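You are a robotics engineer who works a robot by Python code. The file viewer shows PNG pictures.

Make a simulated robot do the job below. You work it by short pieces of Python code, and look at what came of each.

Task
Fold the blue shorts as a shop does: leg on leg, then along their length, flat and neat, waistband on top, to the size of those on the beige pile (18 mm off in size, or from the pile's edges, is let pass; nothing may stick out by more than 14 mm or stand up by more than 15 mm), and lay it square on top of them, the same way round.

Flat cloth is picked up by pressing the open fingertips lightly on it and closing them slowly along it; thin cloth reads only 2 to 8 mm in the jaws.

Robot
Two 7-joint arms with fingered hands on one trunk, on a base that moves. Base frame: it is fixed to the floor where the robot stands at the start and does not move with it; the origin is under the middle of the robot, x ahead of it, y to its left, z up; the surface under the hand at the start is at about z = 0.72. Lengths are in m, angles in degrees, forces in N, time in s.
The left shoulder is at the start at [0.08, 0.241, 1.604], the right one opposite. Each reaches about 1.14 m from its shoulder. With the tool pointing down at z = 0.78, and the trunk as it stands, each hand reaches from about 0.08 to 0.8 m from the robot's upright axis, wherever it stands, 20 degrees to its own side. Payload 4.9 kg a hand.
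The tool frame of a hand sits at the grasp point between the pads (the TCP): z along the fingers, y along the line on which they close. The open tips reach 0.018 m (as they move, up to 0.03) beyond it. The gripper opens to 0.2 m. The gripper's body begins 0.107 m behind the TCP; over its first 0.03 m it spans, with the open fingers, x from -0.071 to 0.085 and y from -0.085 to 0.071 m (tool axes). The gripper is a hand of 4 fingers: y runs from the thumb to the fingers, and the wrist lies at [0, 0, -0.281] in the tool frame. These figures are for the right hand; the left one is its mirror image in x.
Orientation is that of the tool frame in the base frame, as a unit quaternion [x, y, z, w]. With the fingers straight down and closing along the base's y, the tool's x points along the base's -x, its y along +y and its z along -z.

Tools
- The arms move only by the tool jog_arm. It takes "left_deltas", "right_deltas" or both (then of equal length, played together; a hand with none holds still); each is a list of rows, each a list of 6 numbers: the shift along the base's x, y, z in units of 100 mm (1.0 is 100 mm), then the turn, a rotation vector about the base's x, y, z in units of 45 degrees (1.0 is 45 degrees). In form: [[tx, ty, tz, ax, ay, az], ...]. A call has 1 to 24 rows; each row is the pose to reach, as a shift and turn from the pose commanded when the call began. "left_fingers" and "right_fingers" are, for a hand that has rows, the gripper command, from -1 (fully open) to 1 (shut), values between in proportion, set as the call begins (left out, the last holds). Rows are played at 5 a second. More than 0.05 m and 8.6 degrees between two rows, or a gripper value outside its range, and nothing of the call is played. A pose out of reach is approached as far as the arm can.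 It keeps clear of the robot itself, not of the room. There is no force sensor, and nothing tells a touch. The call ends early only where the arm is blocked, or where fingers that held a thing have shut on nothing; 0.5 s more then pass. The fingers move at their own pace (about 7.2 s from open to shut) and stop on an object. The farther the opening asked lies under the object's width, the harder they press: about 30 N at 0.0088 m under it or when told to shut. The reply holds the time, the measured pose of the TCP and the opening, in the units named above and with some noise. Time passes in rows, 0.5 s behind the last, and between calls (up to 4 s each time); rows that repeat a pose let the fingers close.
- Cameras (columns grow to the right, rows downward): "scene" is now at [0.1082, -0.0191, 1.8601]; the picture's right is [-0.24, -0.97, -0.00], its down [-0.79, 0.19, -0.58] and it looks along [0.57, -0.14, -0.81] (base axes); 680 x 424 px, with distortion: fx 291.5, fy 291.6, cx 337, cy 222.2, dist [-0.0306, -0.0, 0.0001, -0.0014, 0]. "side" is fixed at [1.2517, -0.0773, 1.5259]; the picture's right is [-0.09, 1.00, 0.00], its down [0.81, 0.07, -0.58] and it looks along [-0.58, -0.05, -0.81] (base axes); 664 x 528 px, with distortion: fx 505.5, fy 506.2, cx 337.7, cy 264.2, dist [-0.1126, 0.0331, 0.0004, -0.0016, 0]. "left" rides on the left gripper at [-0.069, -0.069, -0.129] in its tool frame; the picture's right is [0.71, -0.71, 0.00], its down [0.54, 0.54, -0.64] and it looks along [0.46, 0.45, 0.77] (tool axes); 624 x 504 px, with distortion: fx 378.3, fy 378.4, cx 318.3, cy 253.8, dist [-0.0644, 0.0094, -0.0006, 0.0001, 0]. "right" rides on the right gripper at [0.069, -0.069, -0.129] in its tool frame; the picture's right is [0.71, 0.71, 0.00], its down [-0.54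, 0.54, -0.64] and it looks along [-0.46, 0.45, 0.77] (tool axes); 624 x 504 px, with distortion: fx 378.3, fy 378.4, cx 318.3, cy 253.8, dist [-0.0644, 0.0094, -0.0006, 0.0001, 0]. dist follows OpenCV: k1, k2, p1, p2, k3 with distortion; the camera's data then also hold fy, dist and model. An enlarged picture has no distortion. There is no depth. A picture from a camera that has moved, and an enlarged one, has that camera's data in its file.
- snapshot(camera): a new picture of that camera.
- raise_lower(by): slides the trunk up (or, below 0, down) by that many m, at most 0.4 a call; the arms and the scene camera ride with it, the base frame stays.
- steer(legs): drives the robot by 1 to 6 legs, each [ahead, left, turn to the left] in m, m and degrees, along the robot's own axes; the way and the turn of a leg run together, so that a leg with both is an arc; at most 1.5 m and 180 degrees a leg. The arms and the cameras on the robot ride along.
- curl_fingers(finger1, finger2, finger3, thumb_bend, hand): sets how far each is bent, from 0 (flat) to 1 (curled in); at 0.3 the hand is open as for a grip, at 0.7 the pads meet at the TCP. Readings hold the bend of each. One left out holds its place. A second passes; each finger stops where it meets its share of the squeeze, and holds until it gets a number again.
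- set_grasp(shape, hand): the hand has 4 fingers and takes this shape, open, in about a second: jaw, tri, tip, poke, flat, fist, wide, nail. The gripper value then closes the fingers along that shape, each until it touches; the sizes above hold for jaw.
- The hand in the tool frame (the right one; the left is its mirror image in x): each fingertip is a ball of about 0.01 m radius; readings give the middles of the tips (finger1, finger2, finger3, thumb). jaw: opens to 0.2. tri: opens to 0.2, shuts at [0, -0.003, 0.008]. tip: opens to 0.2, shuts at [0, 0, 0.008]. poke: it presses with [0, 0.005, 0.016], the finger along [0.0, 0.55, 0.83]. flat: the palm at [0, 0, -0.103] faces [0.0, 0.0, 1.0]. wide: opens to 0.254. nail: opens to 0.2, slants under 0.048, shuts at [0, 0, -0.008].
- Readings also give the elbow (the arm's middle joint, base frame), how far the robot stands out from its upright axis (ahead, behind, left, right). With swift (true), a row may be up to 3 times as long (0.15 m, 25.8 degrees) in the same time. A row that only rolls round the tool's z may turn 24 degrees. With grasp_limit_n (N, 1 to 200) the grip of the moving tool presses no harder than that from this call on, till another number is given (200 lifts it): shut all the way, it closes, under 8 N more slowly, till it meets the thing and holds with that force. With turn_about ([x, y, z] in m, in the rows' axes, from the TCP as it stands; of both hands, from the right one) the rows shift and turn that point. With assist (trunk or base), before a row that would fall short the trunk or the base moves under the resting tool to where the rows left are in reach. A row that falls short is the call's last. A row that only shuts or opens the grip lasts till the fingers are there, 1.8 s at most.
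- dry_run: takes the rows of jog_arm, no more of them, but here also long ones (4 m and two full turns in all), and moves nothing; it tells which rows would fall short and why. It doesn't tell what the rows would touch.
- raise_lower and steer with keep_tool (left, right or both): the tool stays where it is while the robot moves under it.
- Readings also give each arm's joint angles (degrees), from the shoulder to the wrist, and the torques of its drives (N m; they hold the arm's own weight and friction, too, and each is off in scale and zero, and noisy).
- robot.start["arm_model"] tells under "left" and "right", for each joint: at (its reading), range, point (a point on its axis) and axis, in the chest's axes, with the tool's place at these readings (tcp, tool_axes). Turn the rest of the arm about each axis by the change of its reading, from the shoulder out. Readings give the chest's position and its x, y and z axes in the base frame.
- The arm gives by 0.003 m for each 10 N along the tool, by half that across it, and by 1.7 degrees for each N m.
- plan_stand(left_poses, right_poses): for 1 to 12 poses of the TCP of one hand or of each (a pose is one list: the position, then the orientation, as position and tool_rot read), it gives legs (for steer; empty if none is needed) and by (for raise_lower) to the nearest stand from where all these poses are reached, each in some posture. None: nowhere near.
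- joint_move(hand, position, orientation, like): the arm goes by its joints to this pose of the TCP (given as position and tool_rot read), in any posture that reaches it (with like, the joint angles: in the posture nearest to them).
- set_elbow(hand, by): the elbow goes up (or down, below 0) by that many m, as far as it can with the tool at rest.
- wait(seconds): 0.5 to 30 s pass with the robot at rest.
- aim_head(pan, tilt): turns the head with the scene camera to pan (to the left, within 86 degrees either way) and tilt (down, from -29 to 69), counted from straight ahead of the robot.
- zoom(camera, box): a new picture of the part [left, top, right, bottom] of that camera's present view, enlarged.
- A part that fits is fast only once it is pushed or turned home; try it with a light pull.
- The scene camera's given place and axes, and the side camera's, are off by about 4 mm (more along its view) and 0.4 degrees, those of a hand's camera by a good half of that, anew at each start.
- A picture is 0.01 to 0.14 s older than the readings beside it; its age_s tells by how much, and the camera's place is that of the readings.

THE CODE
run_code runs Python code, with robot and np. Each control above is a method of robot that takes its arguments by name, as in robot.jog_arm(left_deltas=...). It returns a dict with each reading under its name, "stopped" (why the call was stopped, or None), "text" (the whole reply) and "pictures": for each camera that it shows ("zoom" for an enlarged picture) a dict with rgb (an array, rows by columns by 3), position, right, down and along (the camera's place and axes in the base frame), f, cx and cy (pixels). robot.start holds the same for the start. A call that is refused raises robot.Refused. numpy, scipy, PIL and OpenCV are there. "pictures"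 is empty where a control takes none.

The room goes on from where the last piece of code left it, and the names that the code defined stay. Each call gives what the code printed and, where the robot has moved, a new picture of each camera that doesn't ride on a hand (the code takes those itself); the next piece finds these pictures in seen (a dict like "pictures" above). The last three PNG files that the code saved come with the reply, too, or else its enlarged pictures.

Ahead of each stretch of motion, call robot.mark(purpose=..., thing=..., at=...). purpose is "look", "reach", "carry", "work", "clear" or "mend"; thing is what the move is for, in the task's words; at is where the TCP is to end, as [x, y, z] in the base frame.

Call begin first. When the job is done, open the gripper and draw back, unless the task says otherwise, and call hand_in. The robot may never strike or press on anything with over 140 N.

Request:
begin()

```text
The code runs in /workdir/runs/start0.
clock: 0.0
left_position: [0.4748, 0.1479, 0.969]
left_tool_rot: [0.0, 1.0, 0.001, 0.0]
left_finger_gap: 0.1998
left_shape: jaw
left_bend: [0.3, 0.3, 0.3, 0.3]
left_fingertips: [[-0.1103, -0.0001, 0.008], [0.0007, 0.1104, 0.0079], [0.1104, 0.0002, 0.0077], [0.0002, -0.1094, 0.0078]]
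left_joint angles: [83.0, -35.7, -67.0, 114.8, -32.7, -97.5, 64.4]
left_joint torques: [-0.12, -11.18, -12.18, 10.88, 0.05, -0.08, 0.02]
left_elbow: [0.088, -0.01, 1.231]
right_position: [0.6152, -0.4231, 1.0485]
right_tool_rot: [-0.001, 1.0, 0.0, -0.001]
right_finger_gap: 0.1998
right_shape: jaw
right_bend: [0.3, 0.3, 0.3, 0.3]
right_fingertips: [[0.1088, 0.0006, 0.0072], [0.0002, 0.1088, 0.0082], [-0.109, 0.0005, 0.0088], [0.0003, -0.1097, 0.0077]]
right_joint angles: [-35.2, 45.2, 85.1, 98.8, -45.8, -99.5, -147.7]
right_joint torques: [0.38, 21.47, -10.73, 7.49, -0.08, 0.19, -0.06]
right_elbow: [0.365, -0.09, 1.291]
trunk travel left (down, up): [-0.621, 0.219]
robot x, y, heading: [-0.0025, 0.0011, -0.1]
stands out: [0.74, 0.3, 0.34, 0.54]
chest position: [0.0056, -0.0014, 1.6034]
chest axes: [[1.0, 0.0, -0.0035], [0.0, 1.0, 0.0009], [0.0035, -0.0009, 1.0]]
head pan, tilt: [-13.7, 54.0]
at 0 s; pictures: scene, side
```

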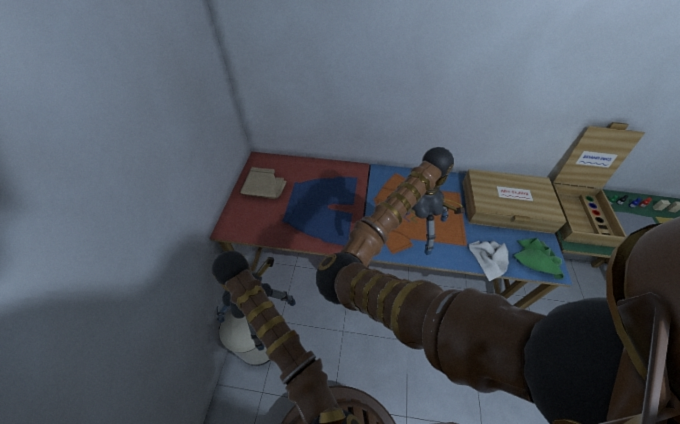

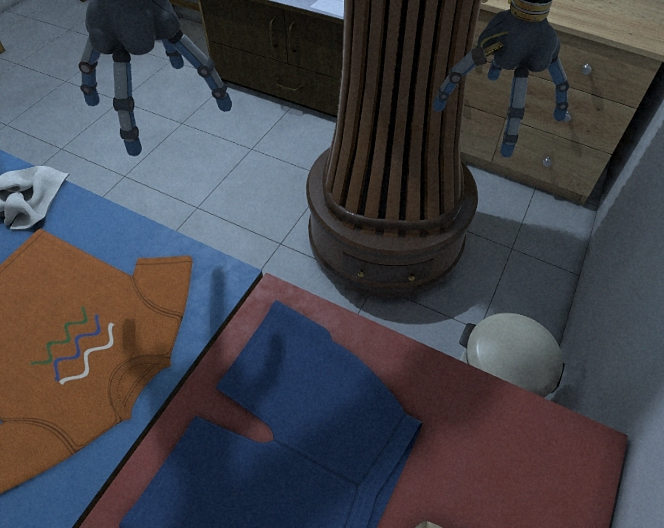

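```python
from PIL import Image
import cv2, json
print(robot.start.keys())
for k,p in robot.start['pictures'].items():
    print(k,{a:b for a,b in p.items() if a!='rgb'})
z=robot.zoom(camera='scene',box=[200,130,400,270])
p=z['pictures']['zoom']; print({a:b for a,b in p.items() if a!='rgb'}, p['rgb'].shape)
z2=robot.zoom(camera='scene',box=[230,155,300,210])
print(robot.start['arm_model'])
```

```text
dict_keys(['stopped', 'text', 'clock', 'left_position', 'left_tool_rot', 'left_finger_gap', 'left_shape', 'left_bend', 'left_fingertips', 'left_joint angles', 'left_joint torques', 'left_elbow', 'right_position', 'right_tool_rot', 'right_finger_gap', 'right_shape', 'right_bend', 'right_fingertips', 'right_joint angles', 'right_joint torques', 'right_elbow', 'trunk travel left (down, up)', 'robot x, y, heading', 'stands out', 'chest position', 'chest axes', 'head pan, tilt', 'pictures', 'arm_model'])
scene {'position': array([ 0.1082, -0.0191,  1.8601]), 'right': array([-2.367e-01, -9.716e-01, -1.000e-04]), 'down': array([-0.788 ,  0.192 , -0.5849]), 'along': array([ 0.5683, -0.1384, -0.8111]), 'f': 291.5, 'cx': 337.0, 'cy': 222.2, 'fy': 291.6, 'dist': array([-0.0306, -0.    ,  0.0001, -0.0014,  0.    ]), 'model': 'radial', 'age_s': 0.034}
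right {'position': array([ 0.5459, -0.4918,  1.1773]), 'right': array([-0.7083,  0.7059,  0.0025]), 'down': array([0.5412, 0.5408, 0.6439]), 'along': array([ 0.4532,  0.4574, -0.7651]), 'f': 378.3, 'cx': 318.3, 'cy': 253.8, 'fy': 378.4, 'dist': array([-0.0644,  0.0094, -0.0006,  0.0001,  0.    ]), 'model': 'radial', 'age_s': 0.036}
left {'position': array([0.5443, 0.0781, 1.0983]), 'right': array([-0.7068, -0.7074, -0.0024]), 'down': array([-0.5416,  0.5391,  0.645 ]), 'along': array([-0.455 ,  0.4571, -0.7642]), 'f': 378.3, 'cx': 318.3, 'cy': 253.8, 'fy': 378.4, 'dist': array([-0.0644,  0.0094, -0.0006,  0.0001,  0.    ]), 'model': 'radial', 'age_s': 0.039}
side {'position': array([ 1.2517, -0.0773,  1.5259]), 'right': array([-0.0923,  0.9957,  0.    ]), 'down': array([ 0.8085,  0.0749, -0.5837]), 'along': array([-0.5812, -0.0539, -0.8119]), 'f': 505.5, 'cx': 337.7, 'cy': 264.2, 'fy': 506.2, 'dist': array([-0.1126,  0.0331,  0.0004, -0.0016,  0.    ]), 'model': 'radial', 'age_s': 0.079}
{'position': array([ 0.1082, -0.0191,  1.8601]), 'right': array([-2.367e-01, -9.716e-01, -1.000e-04]), 'down': array([-0.788 ,  0.192 , -0.5849]), 'along': array([ 0.5683, -0.1384, -0.8111]), 'f': 875.2, 'cx': 452.0, 'cy': 279.0, 'age_s': 0.034} (423, 680, 3)
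{'left': {'at': [83.01, -35.7, -66.96, 114.79, -32.74, -97.5, 64.44], 'range': [[-107.0, 107.0], [-66.0, 124.0], [-147.0, 147.0], [2.0, 147.0], [-164.0, 164.0], [-115.0, 115.0], [-172.0, 172.0]], 'point': [[0.0741, 0.2425, 0.1105], [0.0745, 0.2424, 0.0002], [0.0653, 0.1646, -0.1087], [0.0834, -0.0085, -0.3722], [0.2154, 0.0297, -0.3887], [0.4663, 0.1498, -0.3506], [0.4667, 0.1497, -0.4206]], 'axis': [[-0.0035, 0.0009, 1.0], [0.9926, -0.1217, 0.0035], [0.0682, 0.5799, 0.8118], [0.2957, -0.7889, 0.5387], [-0.8937, -0.4277, -0.1358], [0.4313, -0.9022, 0.0034], [-0.0063, 0.0007, 1.0]], 'slides': [False, False, False, False, False, False, False], 'tcp': [0.4681, 0.1496, -0.6313], 'tool_axes': [[-1.0, 0.0002, -0.0063], [0.0002, 1.0, -0.0007], [0.0063, -0.0007, -1.0]]}, 'right': {'at': [-35.22, 45.25, 85.1, 98.77, -45.79, -99.51, -147.67], 'range': [[-107.0, 107.0], [-66.0, 124.0], [-147.0, 147.0], [2.0, 147.0], [-164.0, 164.0], [-115.0, 115.0], [-172.0, 172.0]], 'point': [[0.0741, -0.2394, 0.1109], [0.0745, -0.2395, 0.0006], [0.1526, -0.1846, -0.0936], [0.3608, -0.0889, -0.3109], [0.4583, -0.187, -0.3168], [0.6063, -0.4207, -0.2691], [0.6067, -0.4208, -0.3391]], 'axis': [[0.0035, -0.0009, -1.0], [0.5767, -0.8169, 0.0027], [0.5826, 0.409, -0.7024], [-0.5213, -0.475, -0.709], [0.5275, -0.8324, 0.1698], [-0.8443, -0.5358, -0.0038], [0.0057, -0.0019, -1.0]], 'slides': [False, False, False, False, False, False, False], 'tcp': [0.6079, -0.4212, -0.5498], 'tool_axes': [[-1.0, -0.0012, -0.0057], [-0.0012, 1.0, -0.0019], [0.0057, -0.0019, -1.0]]}}
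at 0 s; pictures: 002_zoom.png, 003_zoom.png
```

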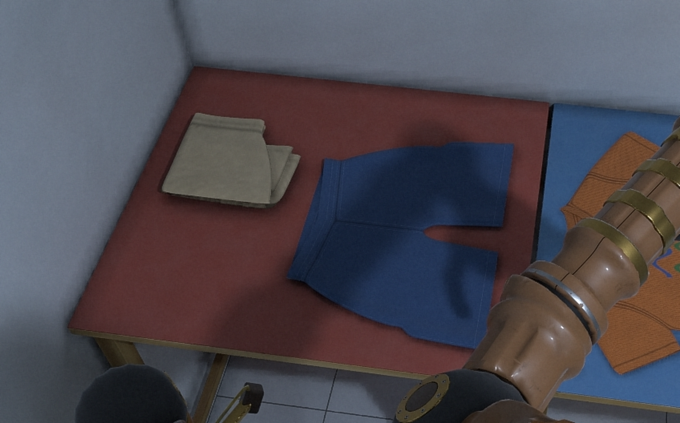

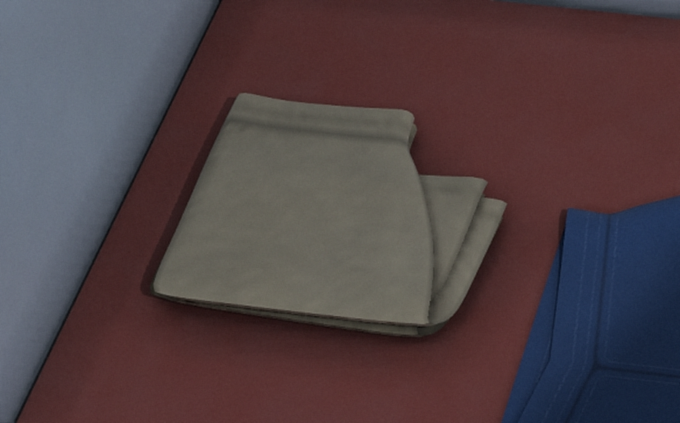

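```python
def proj(p,P):
    P=np.asarray(P,float); d=P-p['position']
    x=d@p['right'];y=d@p['down'];z=d@p['along']
    x=x/z;y=y/z
    if 'dist' in p and p['dist'] is not None:
        k1,k2,p1,p2,k3=p['dist']; r2=x*x+y*y
        rad=1+k1*r2+k2*r2**2+k3*r2**3
        x,y=x*rad+2*p1*x*y+p2*(r2+2*x*x), y*rad+p1*(r2+2*y*y)+2*p2*x*y
    return np.stack([p['f']*x+p['cx'],p.get('fy',p['f'])*y+p['cy']],-1)
def ray(p,uv):
    uv=np.asarray(uv,float).reshape(-1,1,2)
    K=np.array([[p['f'],0,p['cx']],[0,p.get('fy',p['f']),p['cy']],[0,0,1]])
    D=np.array(p['dist'],float) if p.get('dist') is not None else np.zeros(5)
    n=cv2.undistortPoints(uv,K,D).reshape(-1,2)
    return n[:,:1]*p['right']+n[:,1:]*p['down']+p['along']
def bp(p,uv,z):
    r=ray(p,uv); t=(z-p['position'][2])/r[:,2]
    return p['position']+r*t[:,None]
def tri(ps,uvs):
    A=np.zeros((3,3));b=np.zeros(3)
    for p,uv in zip(ps,uvs):
        r=ray(p,uv)[0]; r/=np.linalg.norm(r); M=np.eye(3)-np.outer(r,r)
        A+=M;b+=M@p['position']
    X=np.linalg.solve(A,b)
    return X,[np.round(proj(p,X)-uv,1) for p,uv in zip(ps,uvs)]
def topmap(p,z,x0,x1,y0,y1,res=0.001,grid=0.05,gain=1.0):
    # picture up = +x, left = +y
    xs=np.arange(x1,x0,-res); ys=np.arange(y1,y0,-res)
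    X,Y=np.meshgrid(xs,ys,indexing='ij')
    P=np.stack([X,Y,np.full_like(X,z)],-1)
    uv=proj(p,P).astype(np.float32)
    im=cv2.remap(np.ascontiguousarray(p['rgb']),uv[...,0],uv[...,1],cv2.INTER_CUBIC)
    im=np.clip(im.astype(float)*gain,0,255).astype(np.uint8)
    if grid:
        ov=im.copy()
        for gx in np.arange(np.ceil(x0/grid)*grid,x1,grid):
            r=int(round((x1-gx)/res)); cv2.line(ov,(0,r),(im.shape[1],r),(255,255,255),1)
        for gy in np.arange(np.ceil(y0/grid)*grid,y1,grid):
            c=int(round((y1-gy)/res)); cv2.line(ov,(c,0),(c,im.shape[0]),(255,255,255),1)
        im=cv2.addWeighted(im,0.8,ov,0.2,0)
        for gx in np.arange(np.ceil(x0/grid)*grid,x1,grid):
            r=int(round((x1-gx)/res)); cv2.putText(im,'%.2f'%gx,(2,r-2),0,0.4,(255,255,0),1)
        for gy in np.arange(np.ceil(y0/grid)*grid,y1,grid):
            c=int(round((y1-gy)/res)); cv2.putText(im,'%.2f'%gy,(c+2,12),0,0.4,(255,255,0),1)
    return im
def save(im,n): Image.fromarray(im).save(n)
zs=robot.zoom(camera='scene',box=[200,130,400,270])['pictures']['zoom']
sd=robot.snapshot(camera='side')['pictures']['side']
save(topmap(zs,0.72,0.4,1.25,-0.35,0.65,gain=1.6),'a.png')
save(topmap(sd,0.72,0.4,1.25,-0.35,0.65,gain=1.6),'b.png')
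```

```text
at 0 s; pictures: a.png, b.png
```

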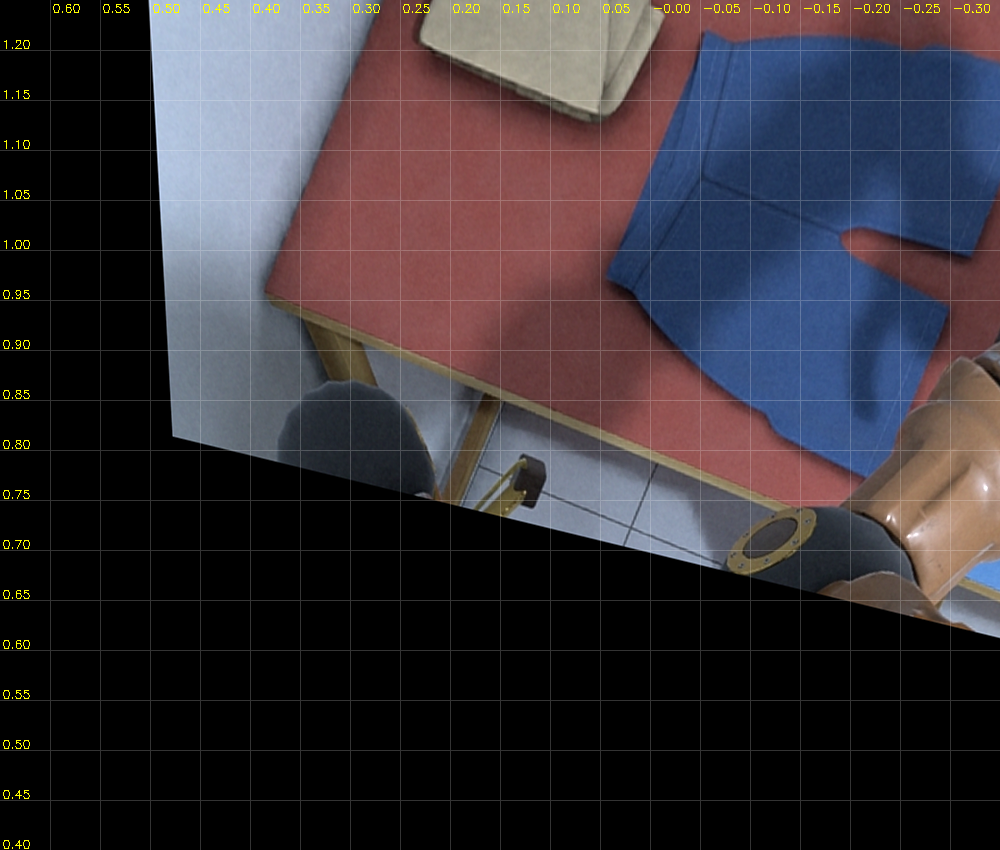

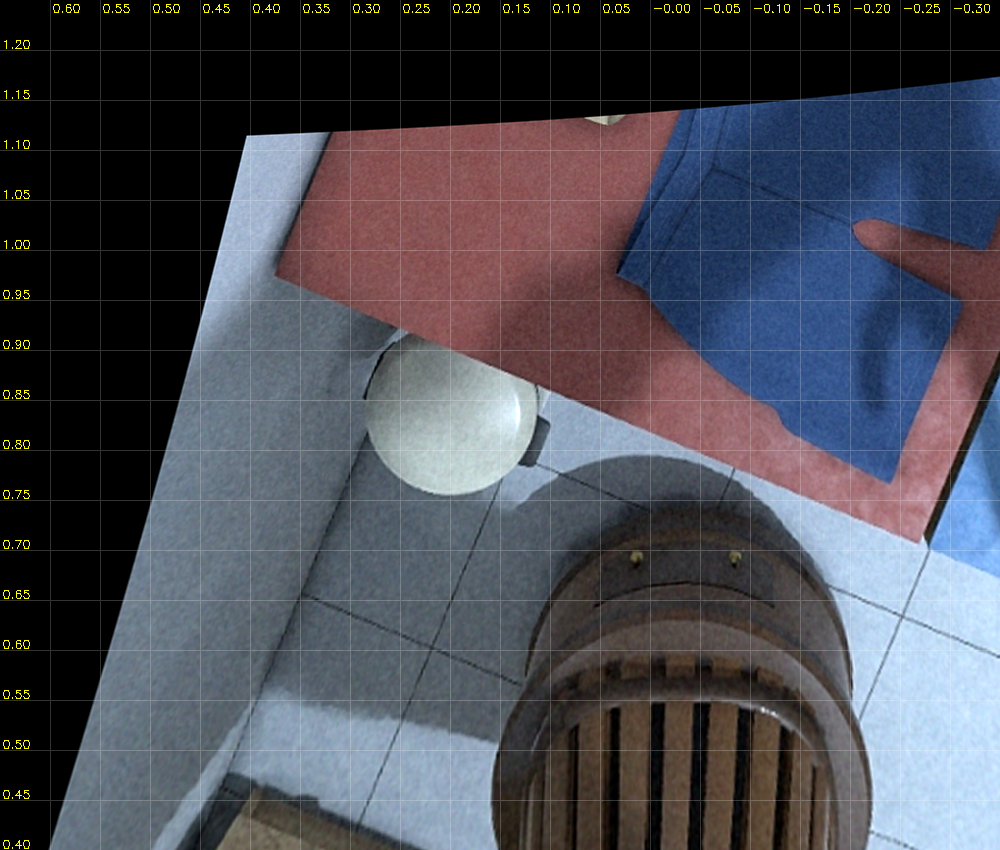

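```python
sc=robot.snapshot(camera='scene')['pictures']['scene']
save(topmap(zs,0.72,0.65,1.55,-0.5,0.5,gain=1.6),'a.png')
save(topmap(sc,0.0,-0.1,1.7,-0.9,1.0,res=0.002,grid=0.1,gain=1.6),'b.png')
save(topmap(sd,0.0,-0.9,1.1,-1.0,1.0,res=0.002,grid=0.1,gain=1.6),'c.png')
```

```text
at 0 s; pictures: a.png, b.png, c.png
```

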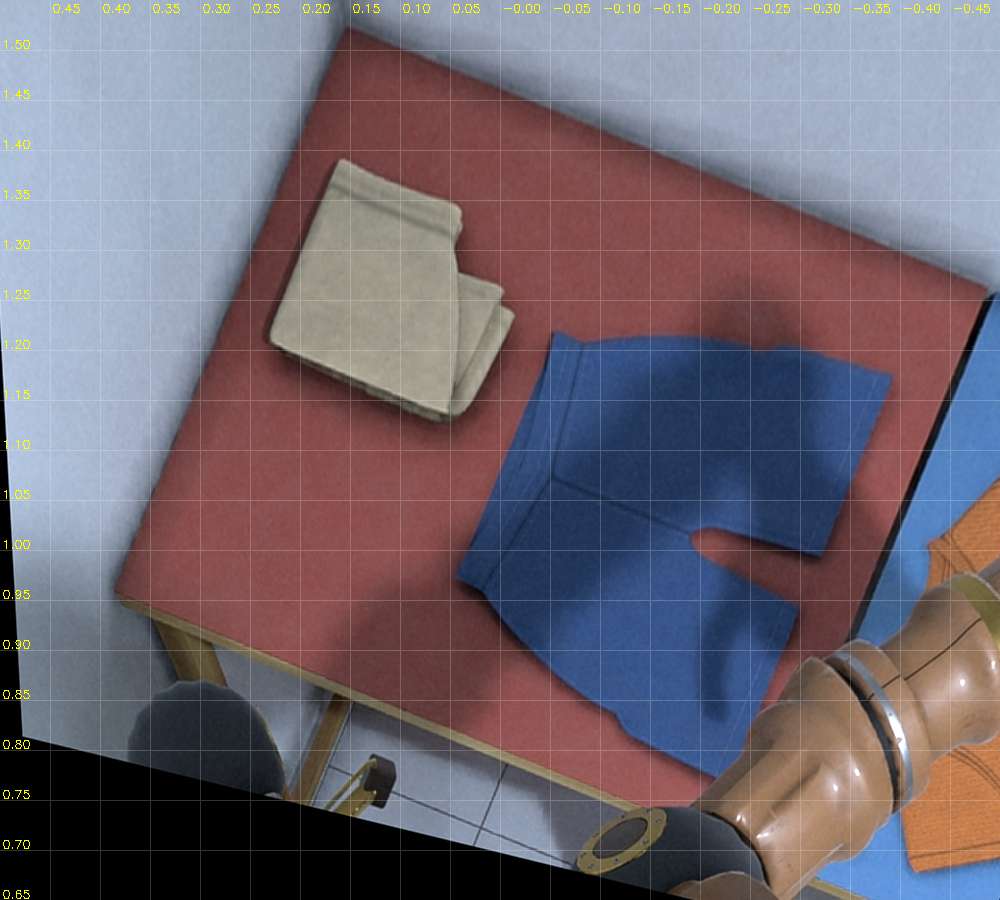

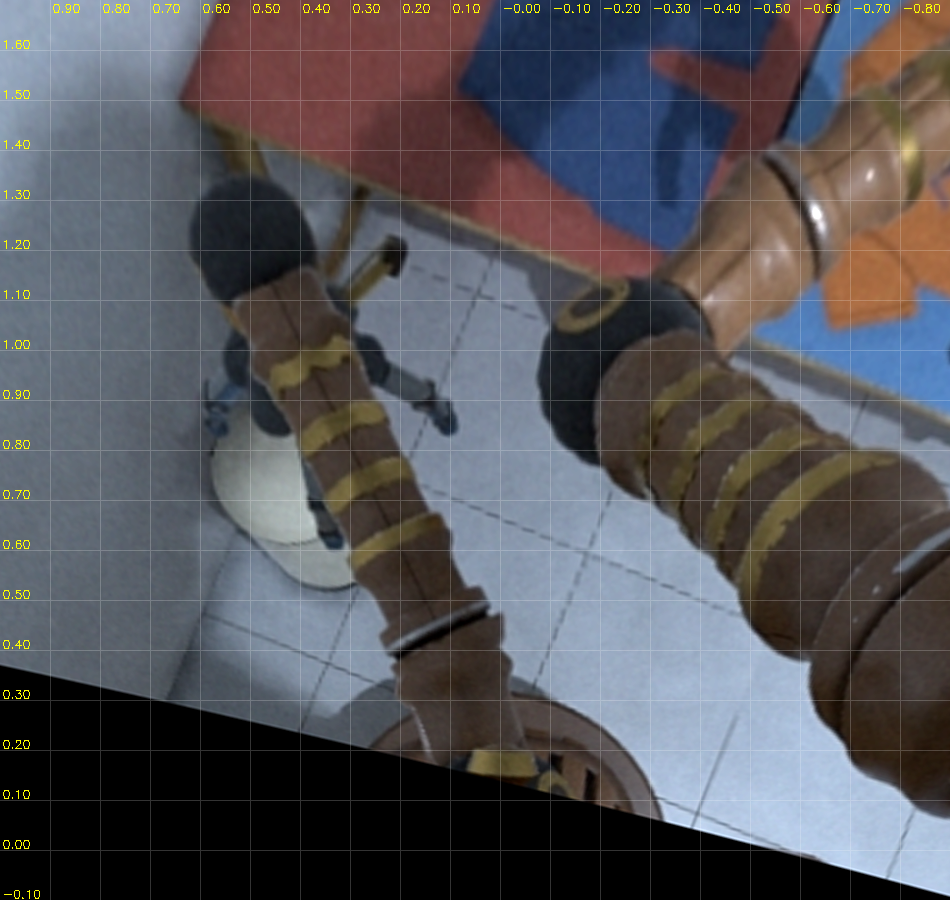

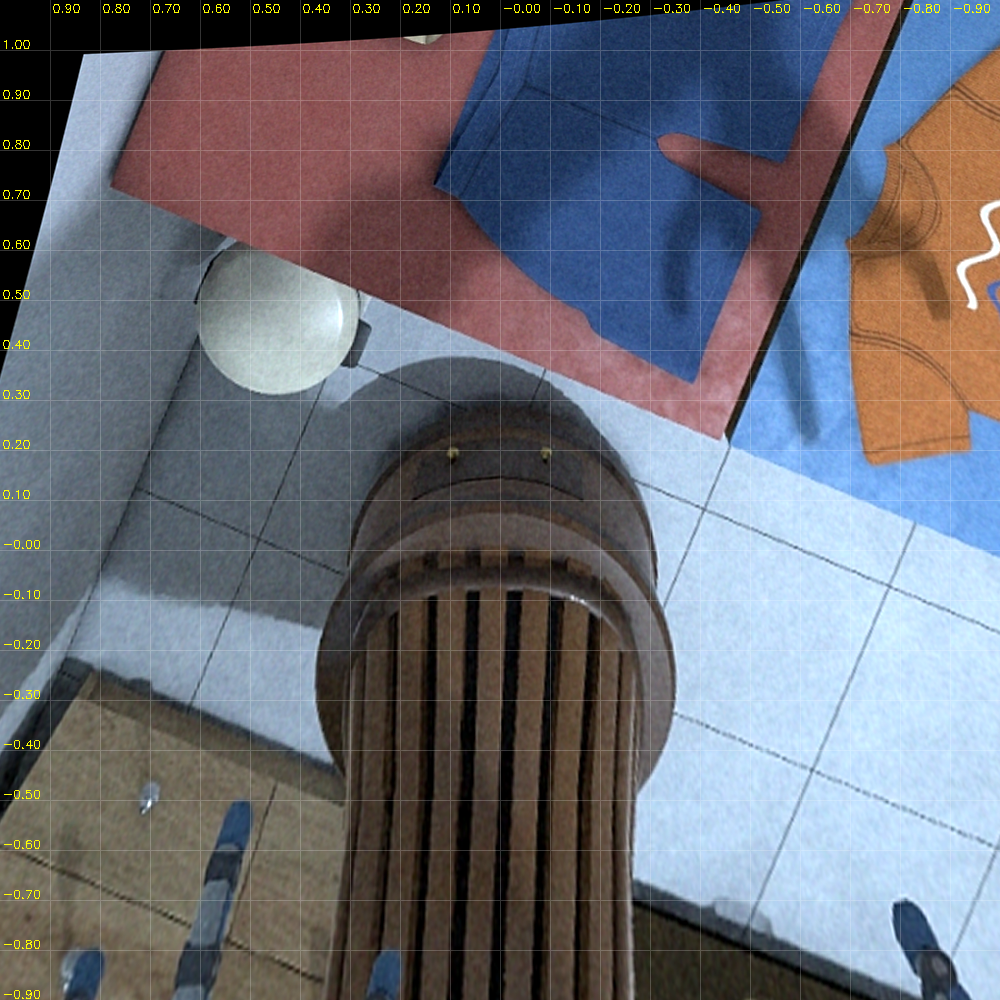

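```python
def zm(cam,box,gain=1.6,name=None):
    p=robot.zoom(camera=cam,box=box)['pictures']['zoom']
    if name: save(np.clip(p['rgb']*float(gain),0,255).astype(np.uint8),name)
    return p
h=zm('side',[50,0,270,175],2.0,'a.png')
w=zm('side',[320,400,480,528],2.0,'b.png')
rc=robot.snapshot(camera='right')['pictures']['right']; lc=robot.snapshot(camera='left')['pictures']['left']
save(np.hstack([lc['rgb'],rc['rgb']]),'c.png')
```

```text
at 0 s; pictures: a.png, b.png, c.png
```

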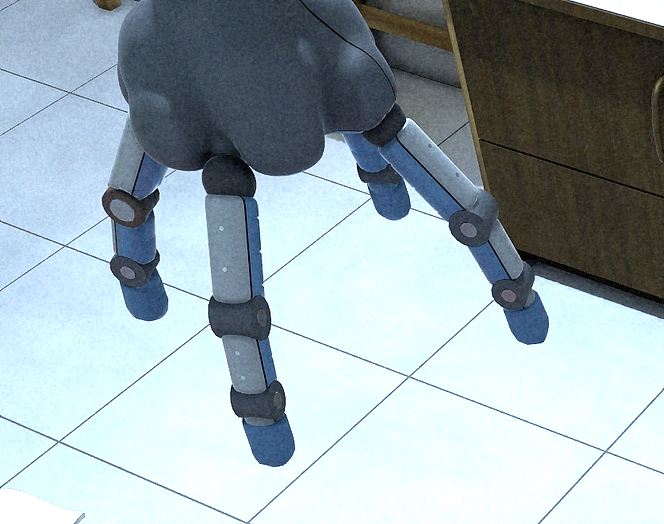

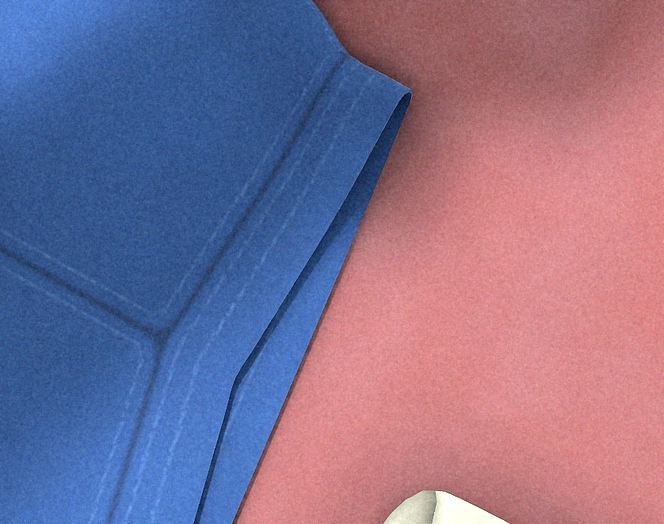

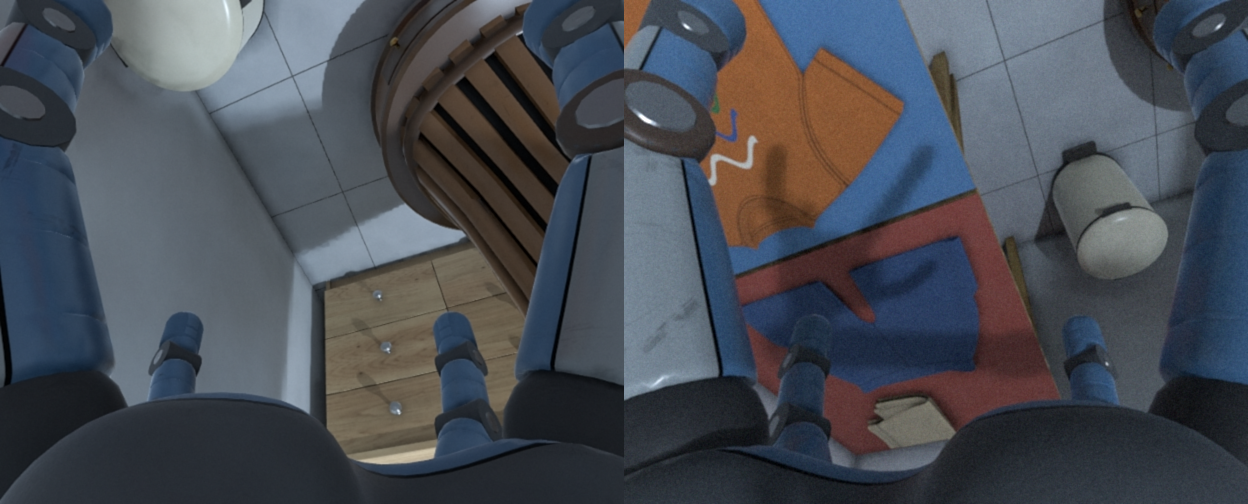

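```python
r1=zm('right',[230,380,350,470],2.2,'a.png')
r2=zm('right',[200,170,400,390],2.2,'b.png')
r3=zm('right',[380,110,580,300],2.0,'c.png')
for p in (r1,r2,r3): print(p['rgb'].shape,p['f'],p['cx'],p['cy'])
```

```text
(503, 624, 3) 1919.0 459.5 -633.9
(503, 624, 3) 853.9 354.2 190.7
(503, 624, 3) 965.2 -114.2 380.9
at 0 s; pictures: a.png, b.png, c.png
```

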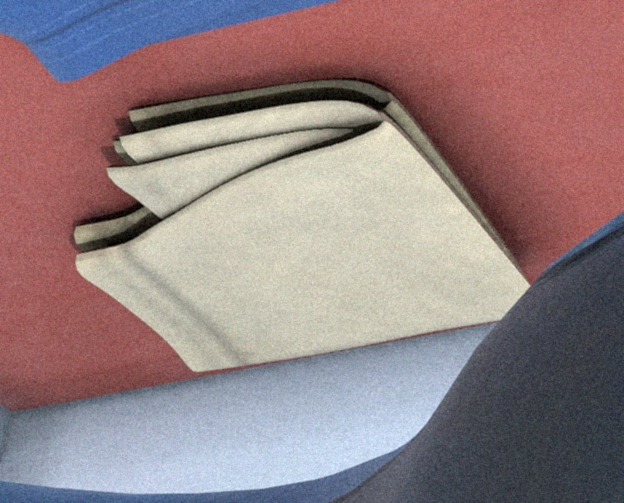

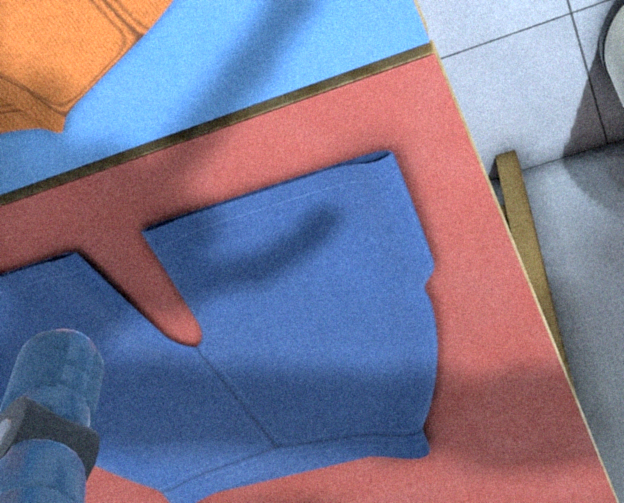

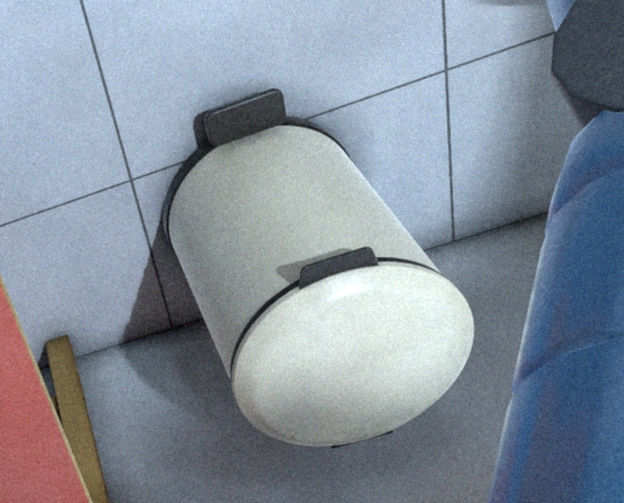

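```python
np.set_printoptions(precision=4,suppress=True,linewidth=150)
print('tbl FR',tri([sd,r2],[(264,273),(437,55)]))
print('crotch',tri([sd,r2,zs],[(273,437),(196,346),(424,231)]))
print('hem in',tri([sd,r2,zs],[(217,387),(145,231),(497,252)]))
print('hem in far',tri([sd,r2,zs],[(196,416),(77,253),(503,227)]))
print('junction',tri([w,r2,zs],[(162,340),(277,447),(336,221)]))
print('tbl FL',tri([sd,zs],[(628,436),(69,327)]))
print('lid',tri([sd,r3],[(515,353),(352,355)]))
print('pedal',bp(r3,[(200,115),(280,90),(165,220),(350,160)],0.03))
print('wall foot',bp(r3,[(45,368),(545,213)],0.0), bp(sd,[(596,211),(563,345)],0))
pz=zm('scene',[230,155,300,210])
print('pile wb L',tri([pz,r1],[(240,94),(195,371)]))
print('pile wb R',tri([pz,r1],[(412,112),(77,260)]))
print('pile fold R',tri([pz,r1],[(428,322),(384,122)]))
print('pile hem top',tri([pz,r1],[(487,180),(107,170)]))
print('pile hem 2',tri([pz,r1],[(506,202),(119,139)]))
```

```text
tbl FR (array([ 0.7058, -0.2663,  0.722 ]), [array([ 2.7, -1.7]), array([-9.9, -2.4])])
crotch (array([ 1.0205, -0.1963,  0.7209]), [array([ 3.6, -0.6]), array([ 1.1, -5.4]), array([ 1.9, -3.7])])
hem in (array([ 0.9469, -0.3029,  0.7217]), [array([ 4. , -0.4]), array([-1. , -4.6]), array([ 2. , -3.1])])
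hem in far (array([ 0.9989, -0.3264,  0.7211]), [array([ 4.3, -0.9]), array([-1., -7.]), array([ 1.2, -4.2])])
junction (array([ 1.0802, -0.0557,  0.72  ]), [array([16.8, -7.6]), array([-0.2, -7.6]), array([ 1.2, -4.7])])
tbl FL (array([0.9705, 0.3878, 0.7029]), [array([0.7, 0. ]), array([0.8, 0.1])])
lid (array([0.6492, 0.3278, 0.3567]), [array([ 0.9, -1. ]), array([-3.3, -1. ])])
pedal [[0.6355 0.1639 0.03  ]
 [0.5469 0.2059 0.03  ]
 [0.754  0.2603 0.03  ]
 [0.5317 0.3557 0.03  ]]
wall foot [[1.047  0.3708 0.    ]
 [0.3782 0.6452 0.    ]] [[-0.2117  0.8684  0.    ]
 [ 0.4261  0.6195  0.    ]]
pile wb L (array([1.3725, 0.1528, 0.745 ]), [array([  2.3, -11.1]), array([ 12.2, -12. ])])
pile wb R (array([1.3238, 0.0357, 0.7433]), [array([ 1.8, -8.3]), array([10. , -9.3])])
pile fold R (array([1.1233, 0.0485, 0.7446]), [array([ 0.8, -9.3]), array([ 10.1, -10.8])])
pile hem top (array([ 1.2463, -0.0073,  0.7418]), [array([ 1.7, -9. ]), array([ 11.1, -10.4])])
pile hem 2 (array([ 1.2258, -0.0172,  0.7383]), [array([ 1.7, -9.3]), array([ 11.4, -10.7])])
at 0 s; pictures: 014_zoom.png
```

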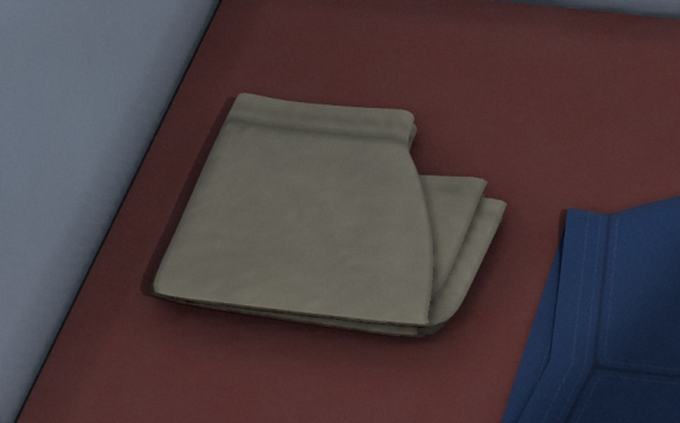

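```python
from scipy.spatial.transform import Rotation as R, Slerp
from scipy.optimize import least_squares
TH=np.radians(-22.2); O=np.array([0.965,0.382,0.])
eb=np.array([np.cos(TH),np.sin(TH),0]); ea=np.array([np.sin(TH),-np.cos(TH),0]); ez=np.array([0,0,1.])
RT=np.stack([ea,eb,ez],1)
def W(a,b=None,z=None):
    v=np.array(a,float) if b is None else np.array([a,b,z],float)
    return O+v@RT.T
def T(P): return (np.asarray(P)-O)@RT
def tmap(p,z,a0,a1,b0,b1,res=0.001,grid=0.05,gain=1.6):
    bs=np.arange(b1,b0,-res); As=np.arange(a0,a1,res)
    B,A=np.meshgrid(bs,As,indexing='ij')
    P=W(np.stack([A,B,np.full_like(A,z)],-1))
    uv=proj(p,P).astype(np.float32)
    bad=((P-p['position'])@p['along'])<0.01
    uv[bad]=-100
    im=cv2.remap(np.ascontiguousarray(p['rgb']),uv[...,0],uv[...,1],cv2.INTER_CUBIC)
    im=np.clip(im.astype(float)*gain,0,255).astype(np.uint8)
    if grid:
        ov=im.copy()
        gb=np.arange(np.ceil(b0/grid-1e-6)*grid,b1,grid); ga=np.arange(np.ceil(a0/grid-1e-6)*grid,a1,grid)
        for g in gb:
            r=int(round((b1-g)/res)); cv2.line(ov,(0,r),(im.shape[1],r),(255,255,255),1)
        for g in ga:
            c=int(round((g-a0)/res)); cv2.line(ov,(c,0),(c,im.shape[0]),(255,255,255),1)
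        im=cv2.addWeighted(im,0.8,ov,0.2,0)
        for g in gb: cv2.putText(im,'%.2f'%g,(2,int(round((b1-g)/res))-2),0,0.4,(255,255,0),1)
        for g in ga: cv2.putText(im,'%.2f'%g,(int(round((g-a0)/res))+2,12),0,0.4,(255,255,0),1)
    return im
AM=robot.start['arm_model']
def fk(hand,q):
    m=AM[hand]; Rm=np.eye(3); t=np.zeros(3); pts=[]
    for i in range(7):
        p=np.array(m['point'][i]); ax=np.array(m['axis'][i]); ax=ax/np.linalg.norm(ax)
        pts.append(Rm@p+t)
        Ri=R.from_rotvec(ax*np.radians(q[i]-m['at'][i])).as_matrix()
        t=t+Rm@(p-Ri@p); Rm=Rm@Ri
    return Rm@np.array(m['tcp'])+t, Rm@np.array(m['tool_axes']).T, np.array(pts)
for hnd in ('left','right'):
    print(fk(hnd,[0]*7))
save(tmap(zs,0.72,-0.05,0.75,-0.05,0.65,res=0.0008),'a.png')
save(tmap(sd,0.72,-0.05,0.75,-0.05,0.65,res=0.0008),'b.png')
save(tmap(rc,0.72,-0.05,0.75,-0.05,0.65,res=0.0008,gain=2),'c.png')
```

```text
(array([ 0.0784,  0.2414, -1.1405]), array([[ 0.0001,  1.    ,  0.0035],
       [ 1.    , -0.0001, -0.0008],
       [-0.0008,  0.0035, -1.    ]]), array([[ 0.0741,  0.2425,  0.1105],
       [ 0.0745,  0.2424,  0.0002],
       [ 0.0749,  0.2423, -0.134 ],
       [ 0.1175,  0.2421, -0.4469],
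       [ 0.0765,  0.242 , -0.5791],
       [ 0.0774,  0.2418, -0.8598],
       [ 0.0776,  0.2417, -0.9298]]))
(array([ 0.0784, -0.2405, -1.1401]), array([[-0.    ,  1.    ,  0.0034],
       [ 1.    ,  0.    , -0.0008],
       [-0.0008,  0.0034, -1.    ]]), array([[ 0.0741, -0.2394,  0.1109],
       [ 0.0745, -0.2395,  0.0006],
       [ 0.075 , -0.2396, -0.1335],
       [ 0.1175, -0.2399, -0.4464],
       [ 0.0765, -0.2399, -0.5787],
       [ 0.0775, -0.2403, -0.8594],
       [ 0.0777, -0.2403, -0.9294]]))
at 0 s; pictures: a.png, b.png, c.png
```

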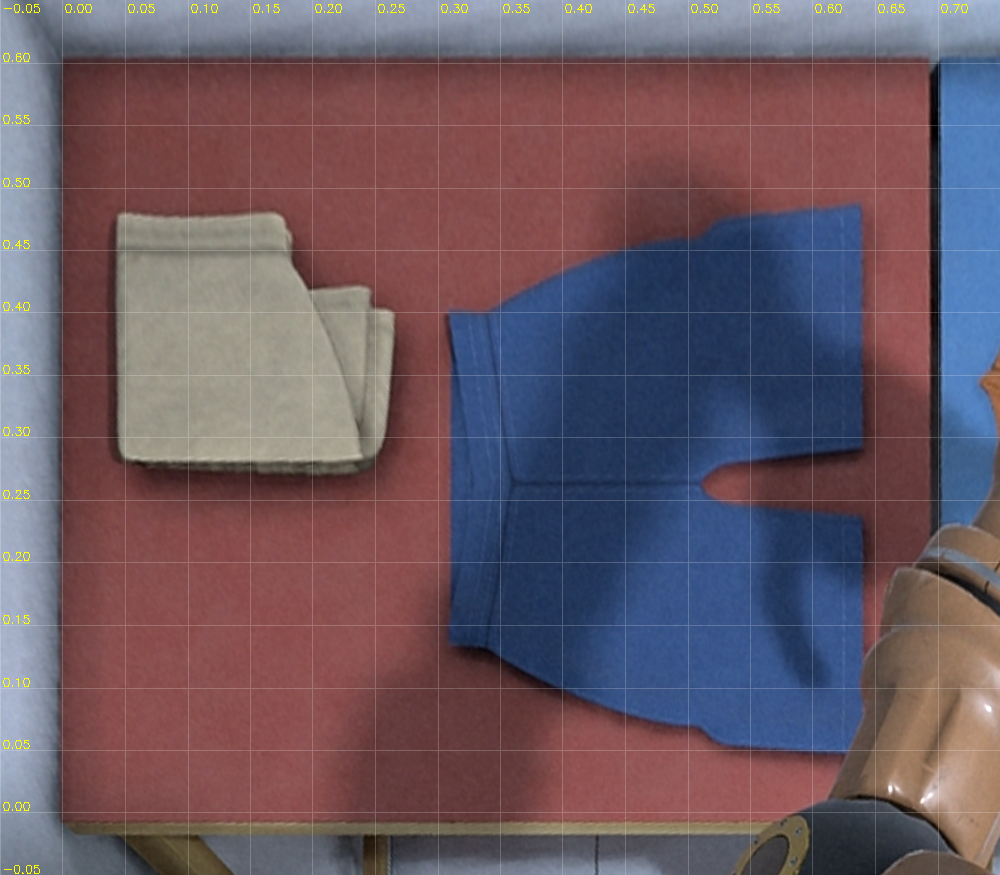

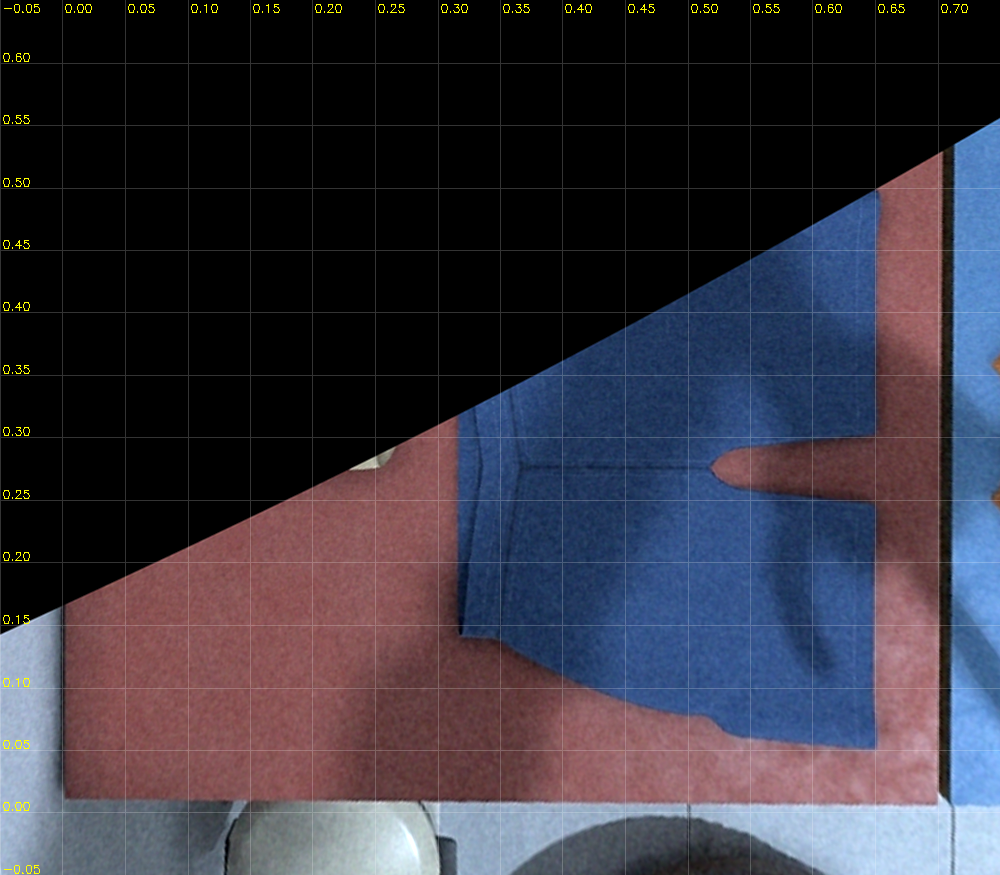

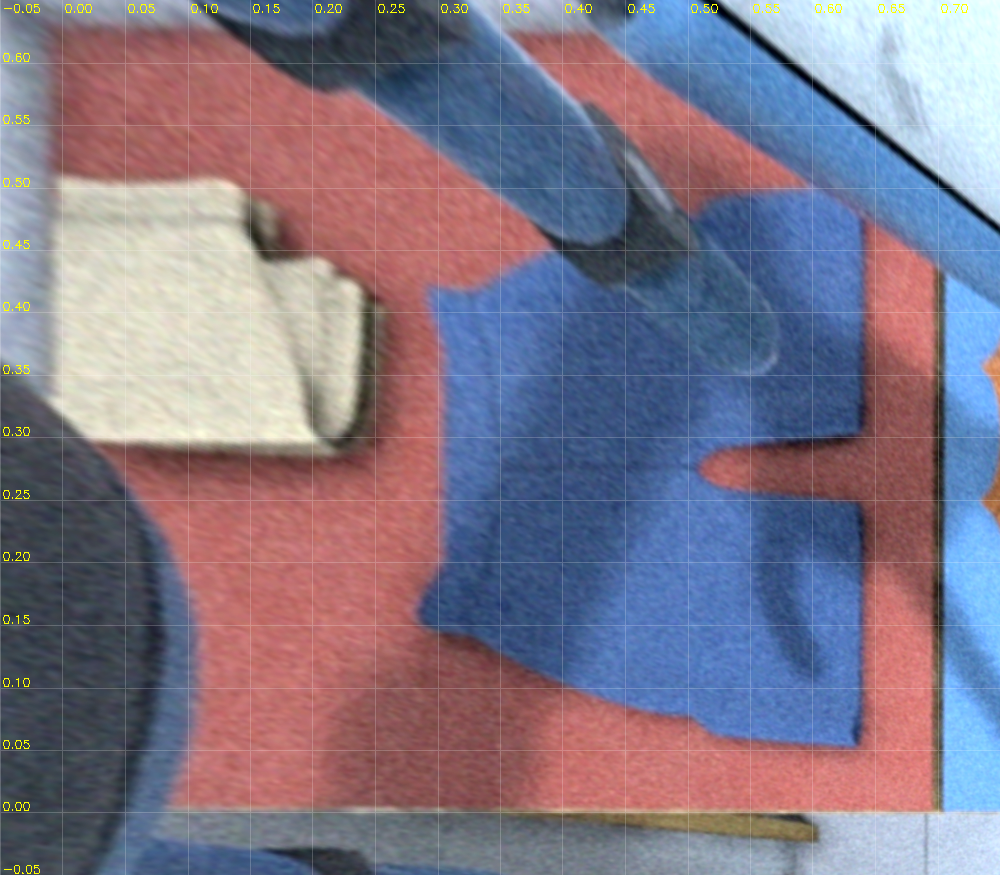

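```python
def ori(yaw=0,ta=0,tb=0):
    # tool down, tool y at yaw (deg, ccw from +b); then turned about table a by ta (fingers toward +b), about b by tb (fingers toward -a)
    y=np.array([-np.sin(np.radians(yaw)),np.cos(np.radians(yaw)),0]); z=np.array([0,0,-1.]); x=np.cross(y,z)
    M=np.stack([x,y,z],1)
    M=R.from_rotvec([np.radians(ta),0,0]).as_matrix()@R.from_rotvec([0,np.radians(tb),0]).as_matrix()@M
    return RT@M
def chest_of(a,b,head,z):
    c=W(a,b,z); Rc=R.from_euler('z',head,degrees=True).as_matrix(); return c+Rc@np.array([0.008,0,0]),Rc
def ik(hand,P,M,chest,q0,elb=None,wq=0.0005):
    c,Rc=chest; Pl=Rc.T@(P-c); Ml=Rc.T@M
    rg=np.array(AM[hand]['range']); 
    def f(q):
        p,m,pts=fk(hand,q)
        r=[(p-Pl)*100,R.from_matrix(m@Ml.T).as_rotvec()*30,(q-q0)*wq]
        return np.concatenate(r)
    s=least_squares(f,np.clip(q0,rg[:,0]+3.1,rg[:,1]-3.1),bounds=(rg[:,0]+3,rg[:,1]-3),max_nfev=60)
    p,m,pts=fk(hand,s.x)
    return s.x,np.linalg.norm(p-Pl),pts@Rc.T+c
def swivel_scan(hand,P,M,chest,n=25,seed=0):
    rng=np.random.default_rng(seed); rg=np.array(AM[hand]['range']); out=[]
    for i in range(n):
        q,e,pts=ik(hand,P,M,chest,rng.uniform(rg[:,0]*.8,rg[:,1]*.8))
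        if e<0.002: out.append((q,T(pts[3]),np.min(np.minimum(q-rg[:,0],rg[:,1]-q))))
    return out
keys={'L1':('left',W(.335,.16,.73),ori(0)),'R1':('right',W(.625,.075,.73),ori(0)),
'L2':('left',W(.335,.38,.74),ori(0)),'R2':('right',W(.625,.46,.74),ori(0)),
'L3':('left',W(.512,.295,.73),ori(90)),'R3':('right',W(.512,.45,.73),ori(90,-12)),
'L4':('left',W(.08,.52,.96),ori(0,30)),'R4':('right',W(.235,.52,.96),ori(0,30,12)),
'L5':('left',W(.08,.28,.76),ori(0,45)),'R5':('right',W(.235,.28,.76),ori(0,45,12))}
for head in (-10,0,10):
  for zc in (1.45,1.3):
    ch=chest_of(.68,-.335,head,zc); s=''
    for k,(hd,P,M) in keys.items():
        sh=ch[0]+ch[1]@np.array([.0745,.241 if hd=='left' else -.241,0]); wr=P-0.281*M[:,2]
        s+=' %s %.2f'%(k,np.linalg.norm(wr-sh))
    print(head,zc,s)
ch=chest_of(.68,-.335,0,1.35)
for k in ('L1','R1'):
    print(k)
    for q,e,m in sorted(swivel_scan(*keys[k],ch),key=lambda t:t[1][0]): print(np.round(q),np.round(e,2),round(m))
```

```text
-10 1.45  L1 0.65 R1 0.59 L2 0.81 R2 0.84 L3 0.75 R3 0.92 L4 0.81 R4 0.88 L5 0.72 R5 0.83
-10 1.3  L1 0.56 R1 0.49 L2 0.75 R2 0.77 L3 0.67 R3 0.86 L4 0.77 R4 0.85 L5 0.62 R5 0.75
0 1.45  L1 0.68 R1 0.56 L2 0.85 R2 0.80 L3 0.78 R3 0.89 L4 0.84 R4 0.84 L5 0.74 R5 0.80
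0 1.3  L1 0.59 R1 0.45 L2 0.79 R2 0.73 L3 0.71 R3 0.82 L4 0.81 R4 0.80 L5 0.65 R5 0.72
10 1.45  L1 0.71 R1 0.53 L2 0.89 R2 0.77 L3 0.82 R3 0.85 L4 0.88 R4 0.79 L5 0.77 R5 0.77
10 1.3  L1 0.63 R1 0.42 L2 0.83 R2 0.69 L3 0.75 R3 0.78 L4 0.85 R4 0.76 L5 0.68 R5 0.68
L1
[  33.   80. -127.  100. -109.   56. -126.] [ 0.09 -0.07  1.25] 20
[  24.   90. -138.  100.   79.  -43.   58.] [ 0.12 -0.02  1.32] 9
[  48.   48. -101.  100.   47.  -89.   34.] [ 0.13 -0.2   1.05] 26
[  48.   48. -100.  100.   47.  -89.   34.] [ 0.13 -0.2   1.05] 26
[  50.   37.  -92.  100. -142.   97. -155.] [ 0.18 -0.22  0.99] 17
[  45.   21.  -72.  100.   21. -105.   10.] [ 0.28 -0.24  0.94] 10
[  21.   11.  -39.  100.    7. -109.   -3.] [ 0.36 -0.24  0.92] 6
[   7.   10.  -22.  100.    4. -109.   -6.] [ 0.38 -0.24  0.92] 6
[ -19.    9.    7.  100.   -1. -109.  -11.] [ 0.41 -0.24  0.92] 6
[ -34.   10.   25.  100.   -4. -109.  -14.] [ 0.43 -0.23  0.92] 6
[ -42.   11.   35.  100.   -7. -109.  -16.] [ 0.44 -0.23  0.92] 6
[ -57.   14.   53.  100.  -12. -108.  -21.] [ 0.47 -0.22  0.92] 7
[-43.  94. 144. 100. -83. -36. -80.] [0.56 0.08 1.35] 3
[-43.  94. 144. 100.  97.  36. 100.] [0.56 0.08 1.35] 3
[-53.  85. 132. 100. 105.  50. 104.] [0.63 0.05 1.28] 15
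[-63.  72. 119. 100. -65. -66. -69.] [ 0.67 -0.01  1.19] 28
[-66.  66. 114. 100. 119.  73. 114.] [ 0.67 -0.03  1.15] 33
R1
[-69.  87. 143. 123. -52. -50. -48.] [ 0.43 -0.15  1.3 ] 4
[-87.  70. 131. 123. 131.  71. 152.] [ 0.47 -0.27  1.17] 16
[ 86. -63. -52. 123. 134.  78. 159.] [ 0.51 -0.31  1.12] 3
[ 86. -63. -52. 123. 134.  78. 159.] [ 0.51 -0.31  1.12] 3
[-97.  59. 126. 123. -45. -81. -18.] [ 0.53 -0.32  1.1 ] 10
[ 65. -39. -57. 123. -32. -98.   3.] [ 0.67 -0.34  0.99] 17
[  44.  -24.  -51.  123.  -19. -107.   21.] [ 0.78 -0.3   0.93] 8
[  44.  -24.  -51.  123.  161.  107. -159.] [ 0.78 -0.3   0.93] 3
[  44.  -24.  -51.  123.  161.  107. -159.] [ 0.78 -0.3   0.93] 3
[  40.  -22.  -48.  123.  -17. -107.   23.] [ 0.8  -0.29  0.93] 8
[  21.   88. -144.  123. -128.   49.  -40.] [0.84 0.28 1.3 ] 3
[ -12.  -13.   -9.  123.   -2. -110.   43.] [ 0.9  -0.22  0.91] 5
[  38.   73. -132.  123. -130.   68.  -58.] [0.96 0.24 1.19] 15
[ -73.  -18.   40.  123.   12. -109.   61.] [ 0.97 -0.13  0.91] 6
[ -90.  -24.   50.  123. -161.  107. -110.] [ 1.   -0.08  0.93] 3
[-104.  -33.   56.  123. -153.  102.  -99.] [ 1.03 -0.01  0.96] 3
at 0 s; pictures: none, as the robot has not moved
```

```python
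st=W(.685,-.335,0); print(st)
def show(r):
    for h in ('left','right'):
        print(h,'T',T(r[h+'_position']),'gap',r[h+'_finger_gap'],'q',r[h+'_joint angles'],'elb',T(r[h+'_elbow']))
    print('stopped',r['stopped'],'clock',r['clock'],'base',r['robot x, y, heading'],'chest',r['chest position'])
robot.mark(purpose='reach',thing='blue shorts',at=[float(x) for x in np.array(robot.start['left_position'])+[st[0],st[1],0]])
r=robot.steer(legs=[[float(st[0]+0.0025),float(st[1]-0.0011-0.010),3.0]])
print(r['text']); show(r); print(T([*r['robot x, y, heading'][:2],0]))
```

```text
[ 0.396  -0.1256  0.    ]
clock: 3.3
left_position: [0.8607, 0.0483, 0.9699]
left_tool_rot: [-0.028, 1.0, 0.001, 0.0]
left_finger_gap: 0.1998
left_shape: jaw
left_bend: [0.3, 0.3, 0.3, 0.3]
left_fingertips: [[-0.1103, -0.0001, 0.008], [0.0007, 0.1104, 0.0079], [0.1104, 0.0002, 0.0077], [0.0002, -0.1094, 0.0078]]
left_joint angles: [83.0, -35.7, -67.0, 114.9, -32.8, -97.6, 64.4]
left_joint torques: [0.26, -10.9, -12.82, 10.89, 0.02, -0.04, 0.08]
left_elbow: [0.484, -0.131, 1.231]
right_position: [1.0325, -0.514, 1.0495]
right_tool_rot: [-0.029, 1.0, 0.0, -0.001]
right_finger_gap: 0.1998
right_shape: jaw
right_bend: [0.3, 0.3, 0.3, 0.3]
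right_fingertips: [[0.1088, 0.0006, 0.0072], [0.0002, 0.1088, 0.0082], [-0.109, 0.0005, 0.0088], [0.0003, -0.1097, 0.0077]]
right_joint angles: [-35.2, 45.2, 85.1, 98.8, -45.8, -99.6, -147.7]
right_joint torques: [0.49, 21.69, -11.05, 7.63, -0.2, 0.26, 0.02]
right_elbow: [0.766, -0.196, 1.291]
trunk travel left (down, up): [-0.621, 0.219]
robot x, y, heading: [0.3966, -0.1285, 3.1]
stands out: [0.73, 0.3, 0.34, 0.54]
chest position: [0.4002, -0.1267, 1.6034]
chest axes: [[0.9984, 0.0557, -0.0025], [-0.0557, 0.9984, 0.0005], [0.0025, -0.0004, 1.0]]
head pan, tilt: [-13.7, 54.0]
left T [0.3484 0.0295 0.9699] gap 0.1998 q [83.0, -35.7, -67.0, 114.9, -32.8, -97.6, 64.4] elb [ 0.6567 -0.2515  1.231 ]
right T [0.8041 0.401  1.0495] gap 0.1998 q [-35.2, 45.2, 85.1, 98.8, -45.8, -99.6, -147.7] elb [0.6103 0.0341 1.291 ]
stopped None clock 3.3 base [0.3966, -0.1285, 3.1] chest [0.4002, -0.1267, 1.6034]
[ 0.6874 -0.3334  0.    ]
at 3 s; pictures: scene, side
```

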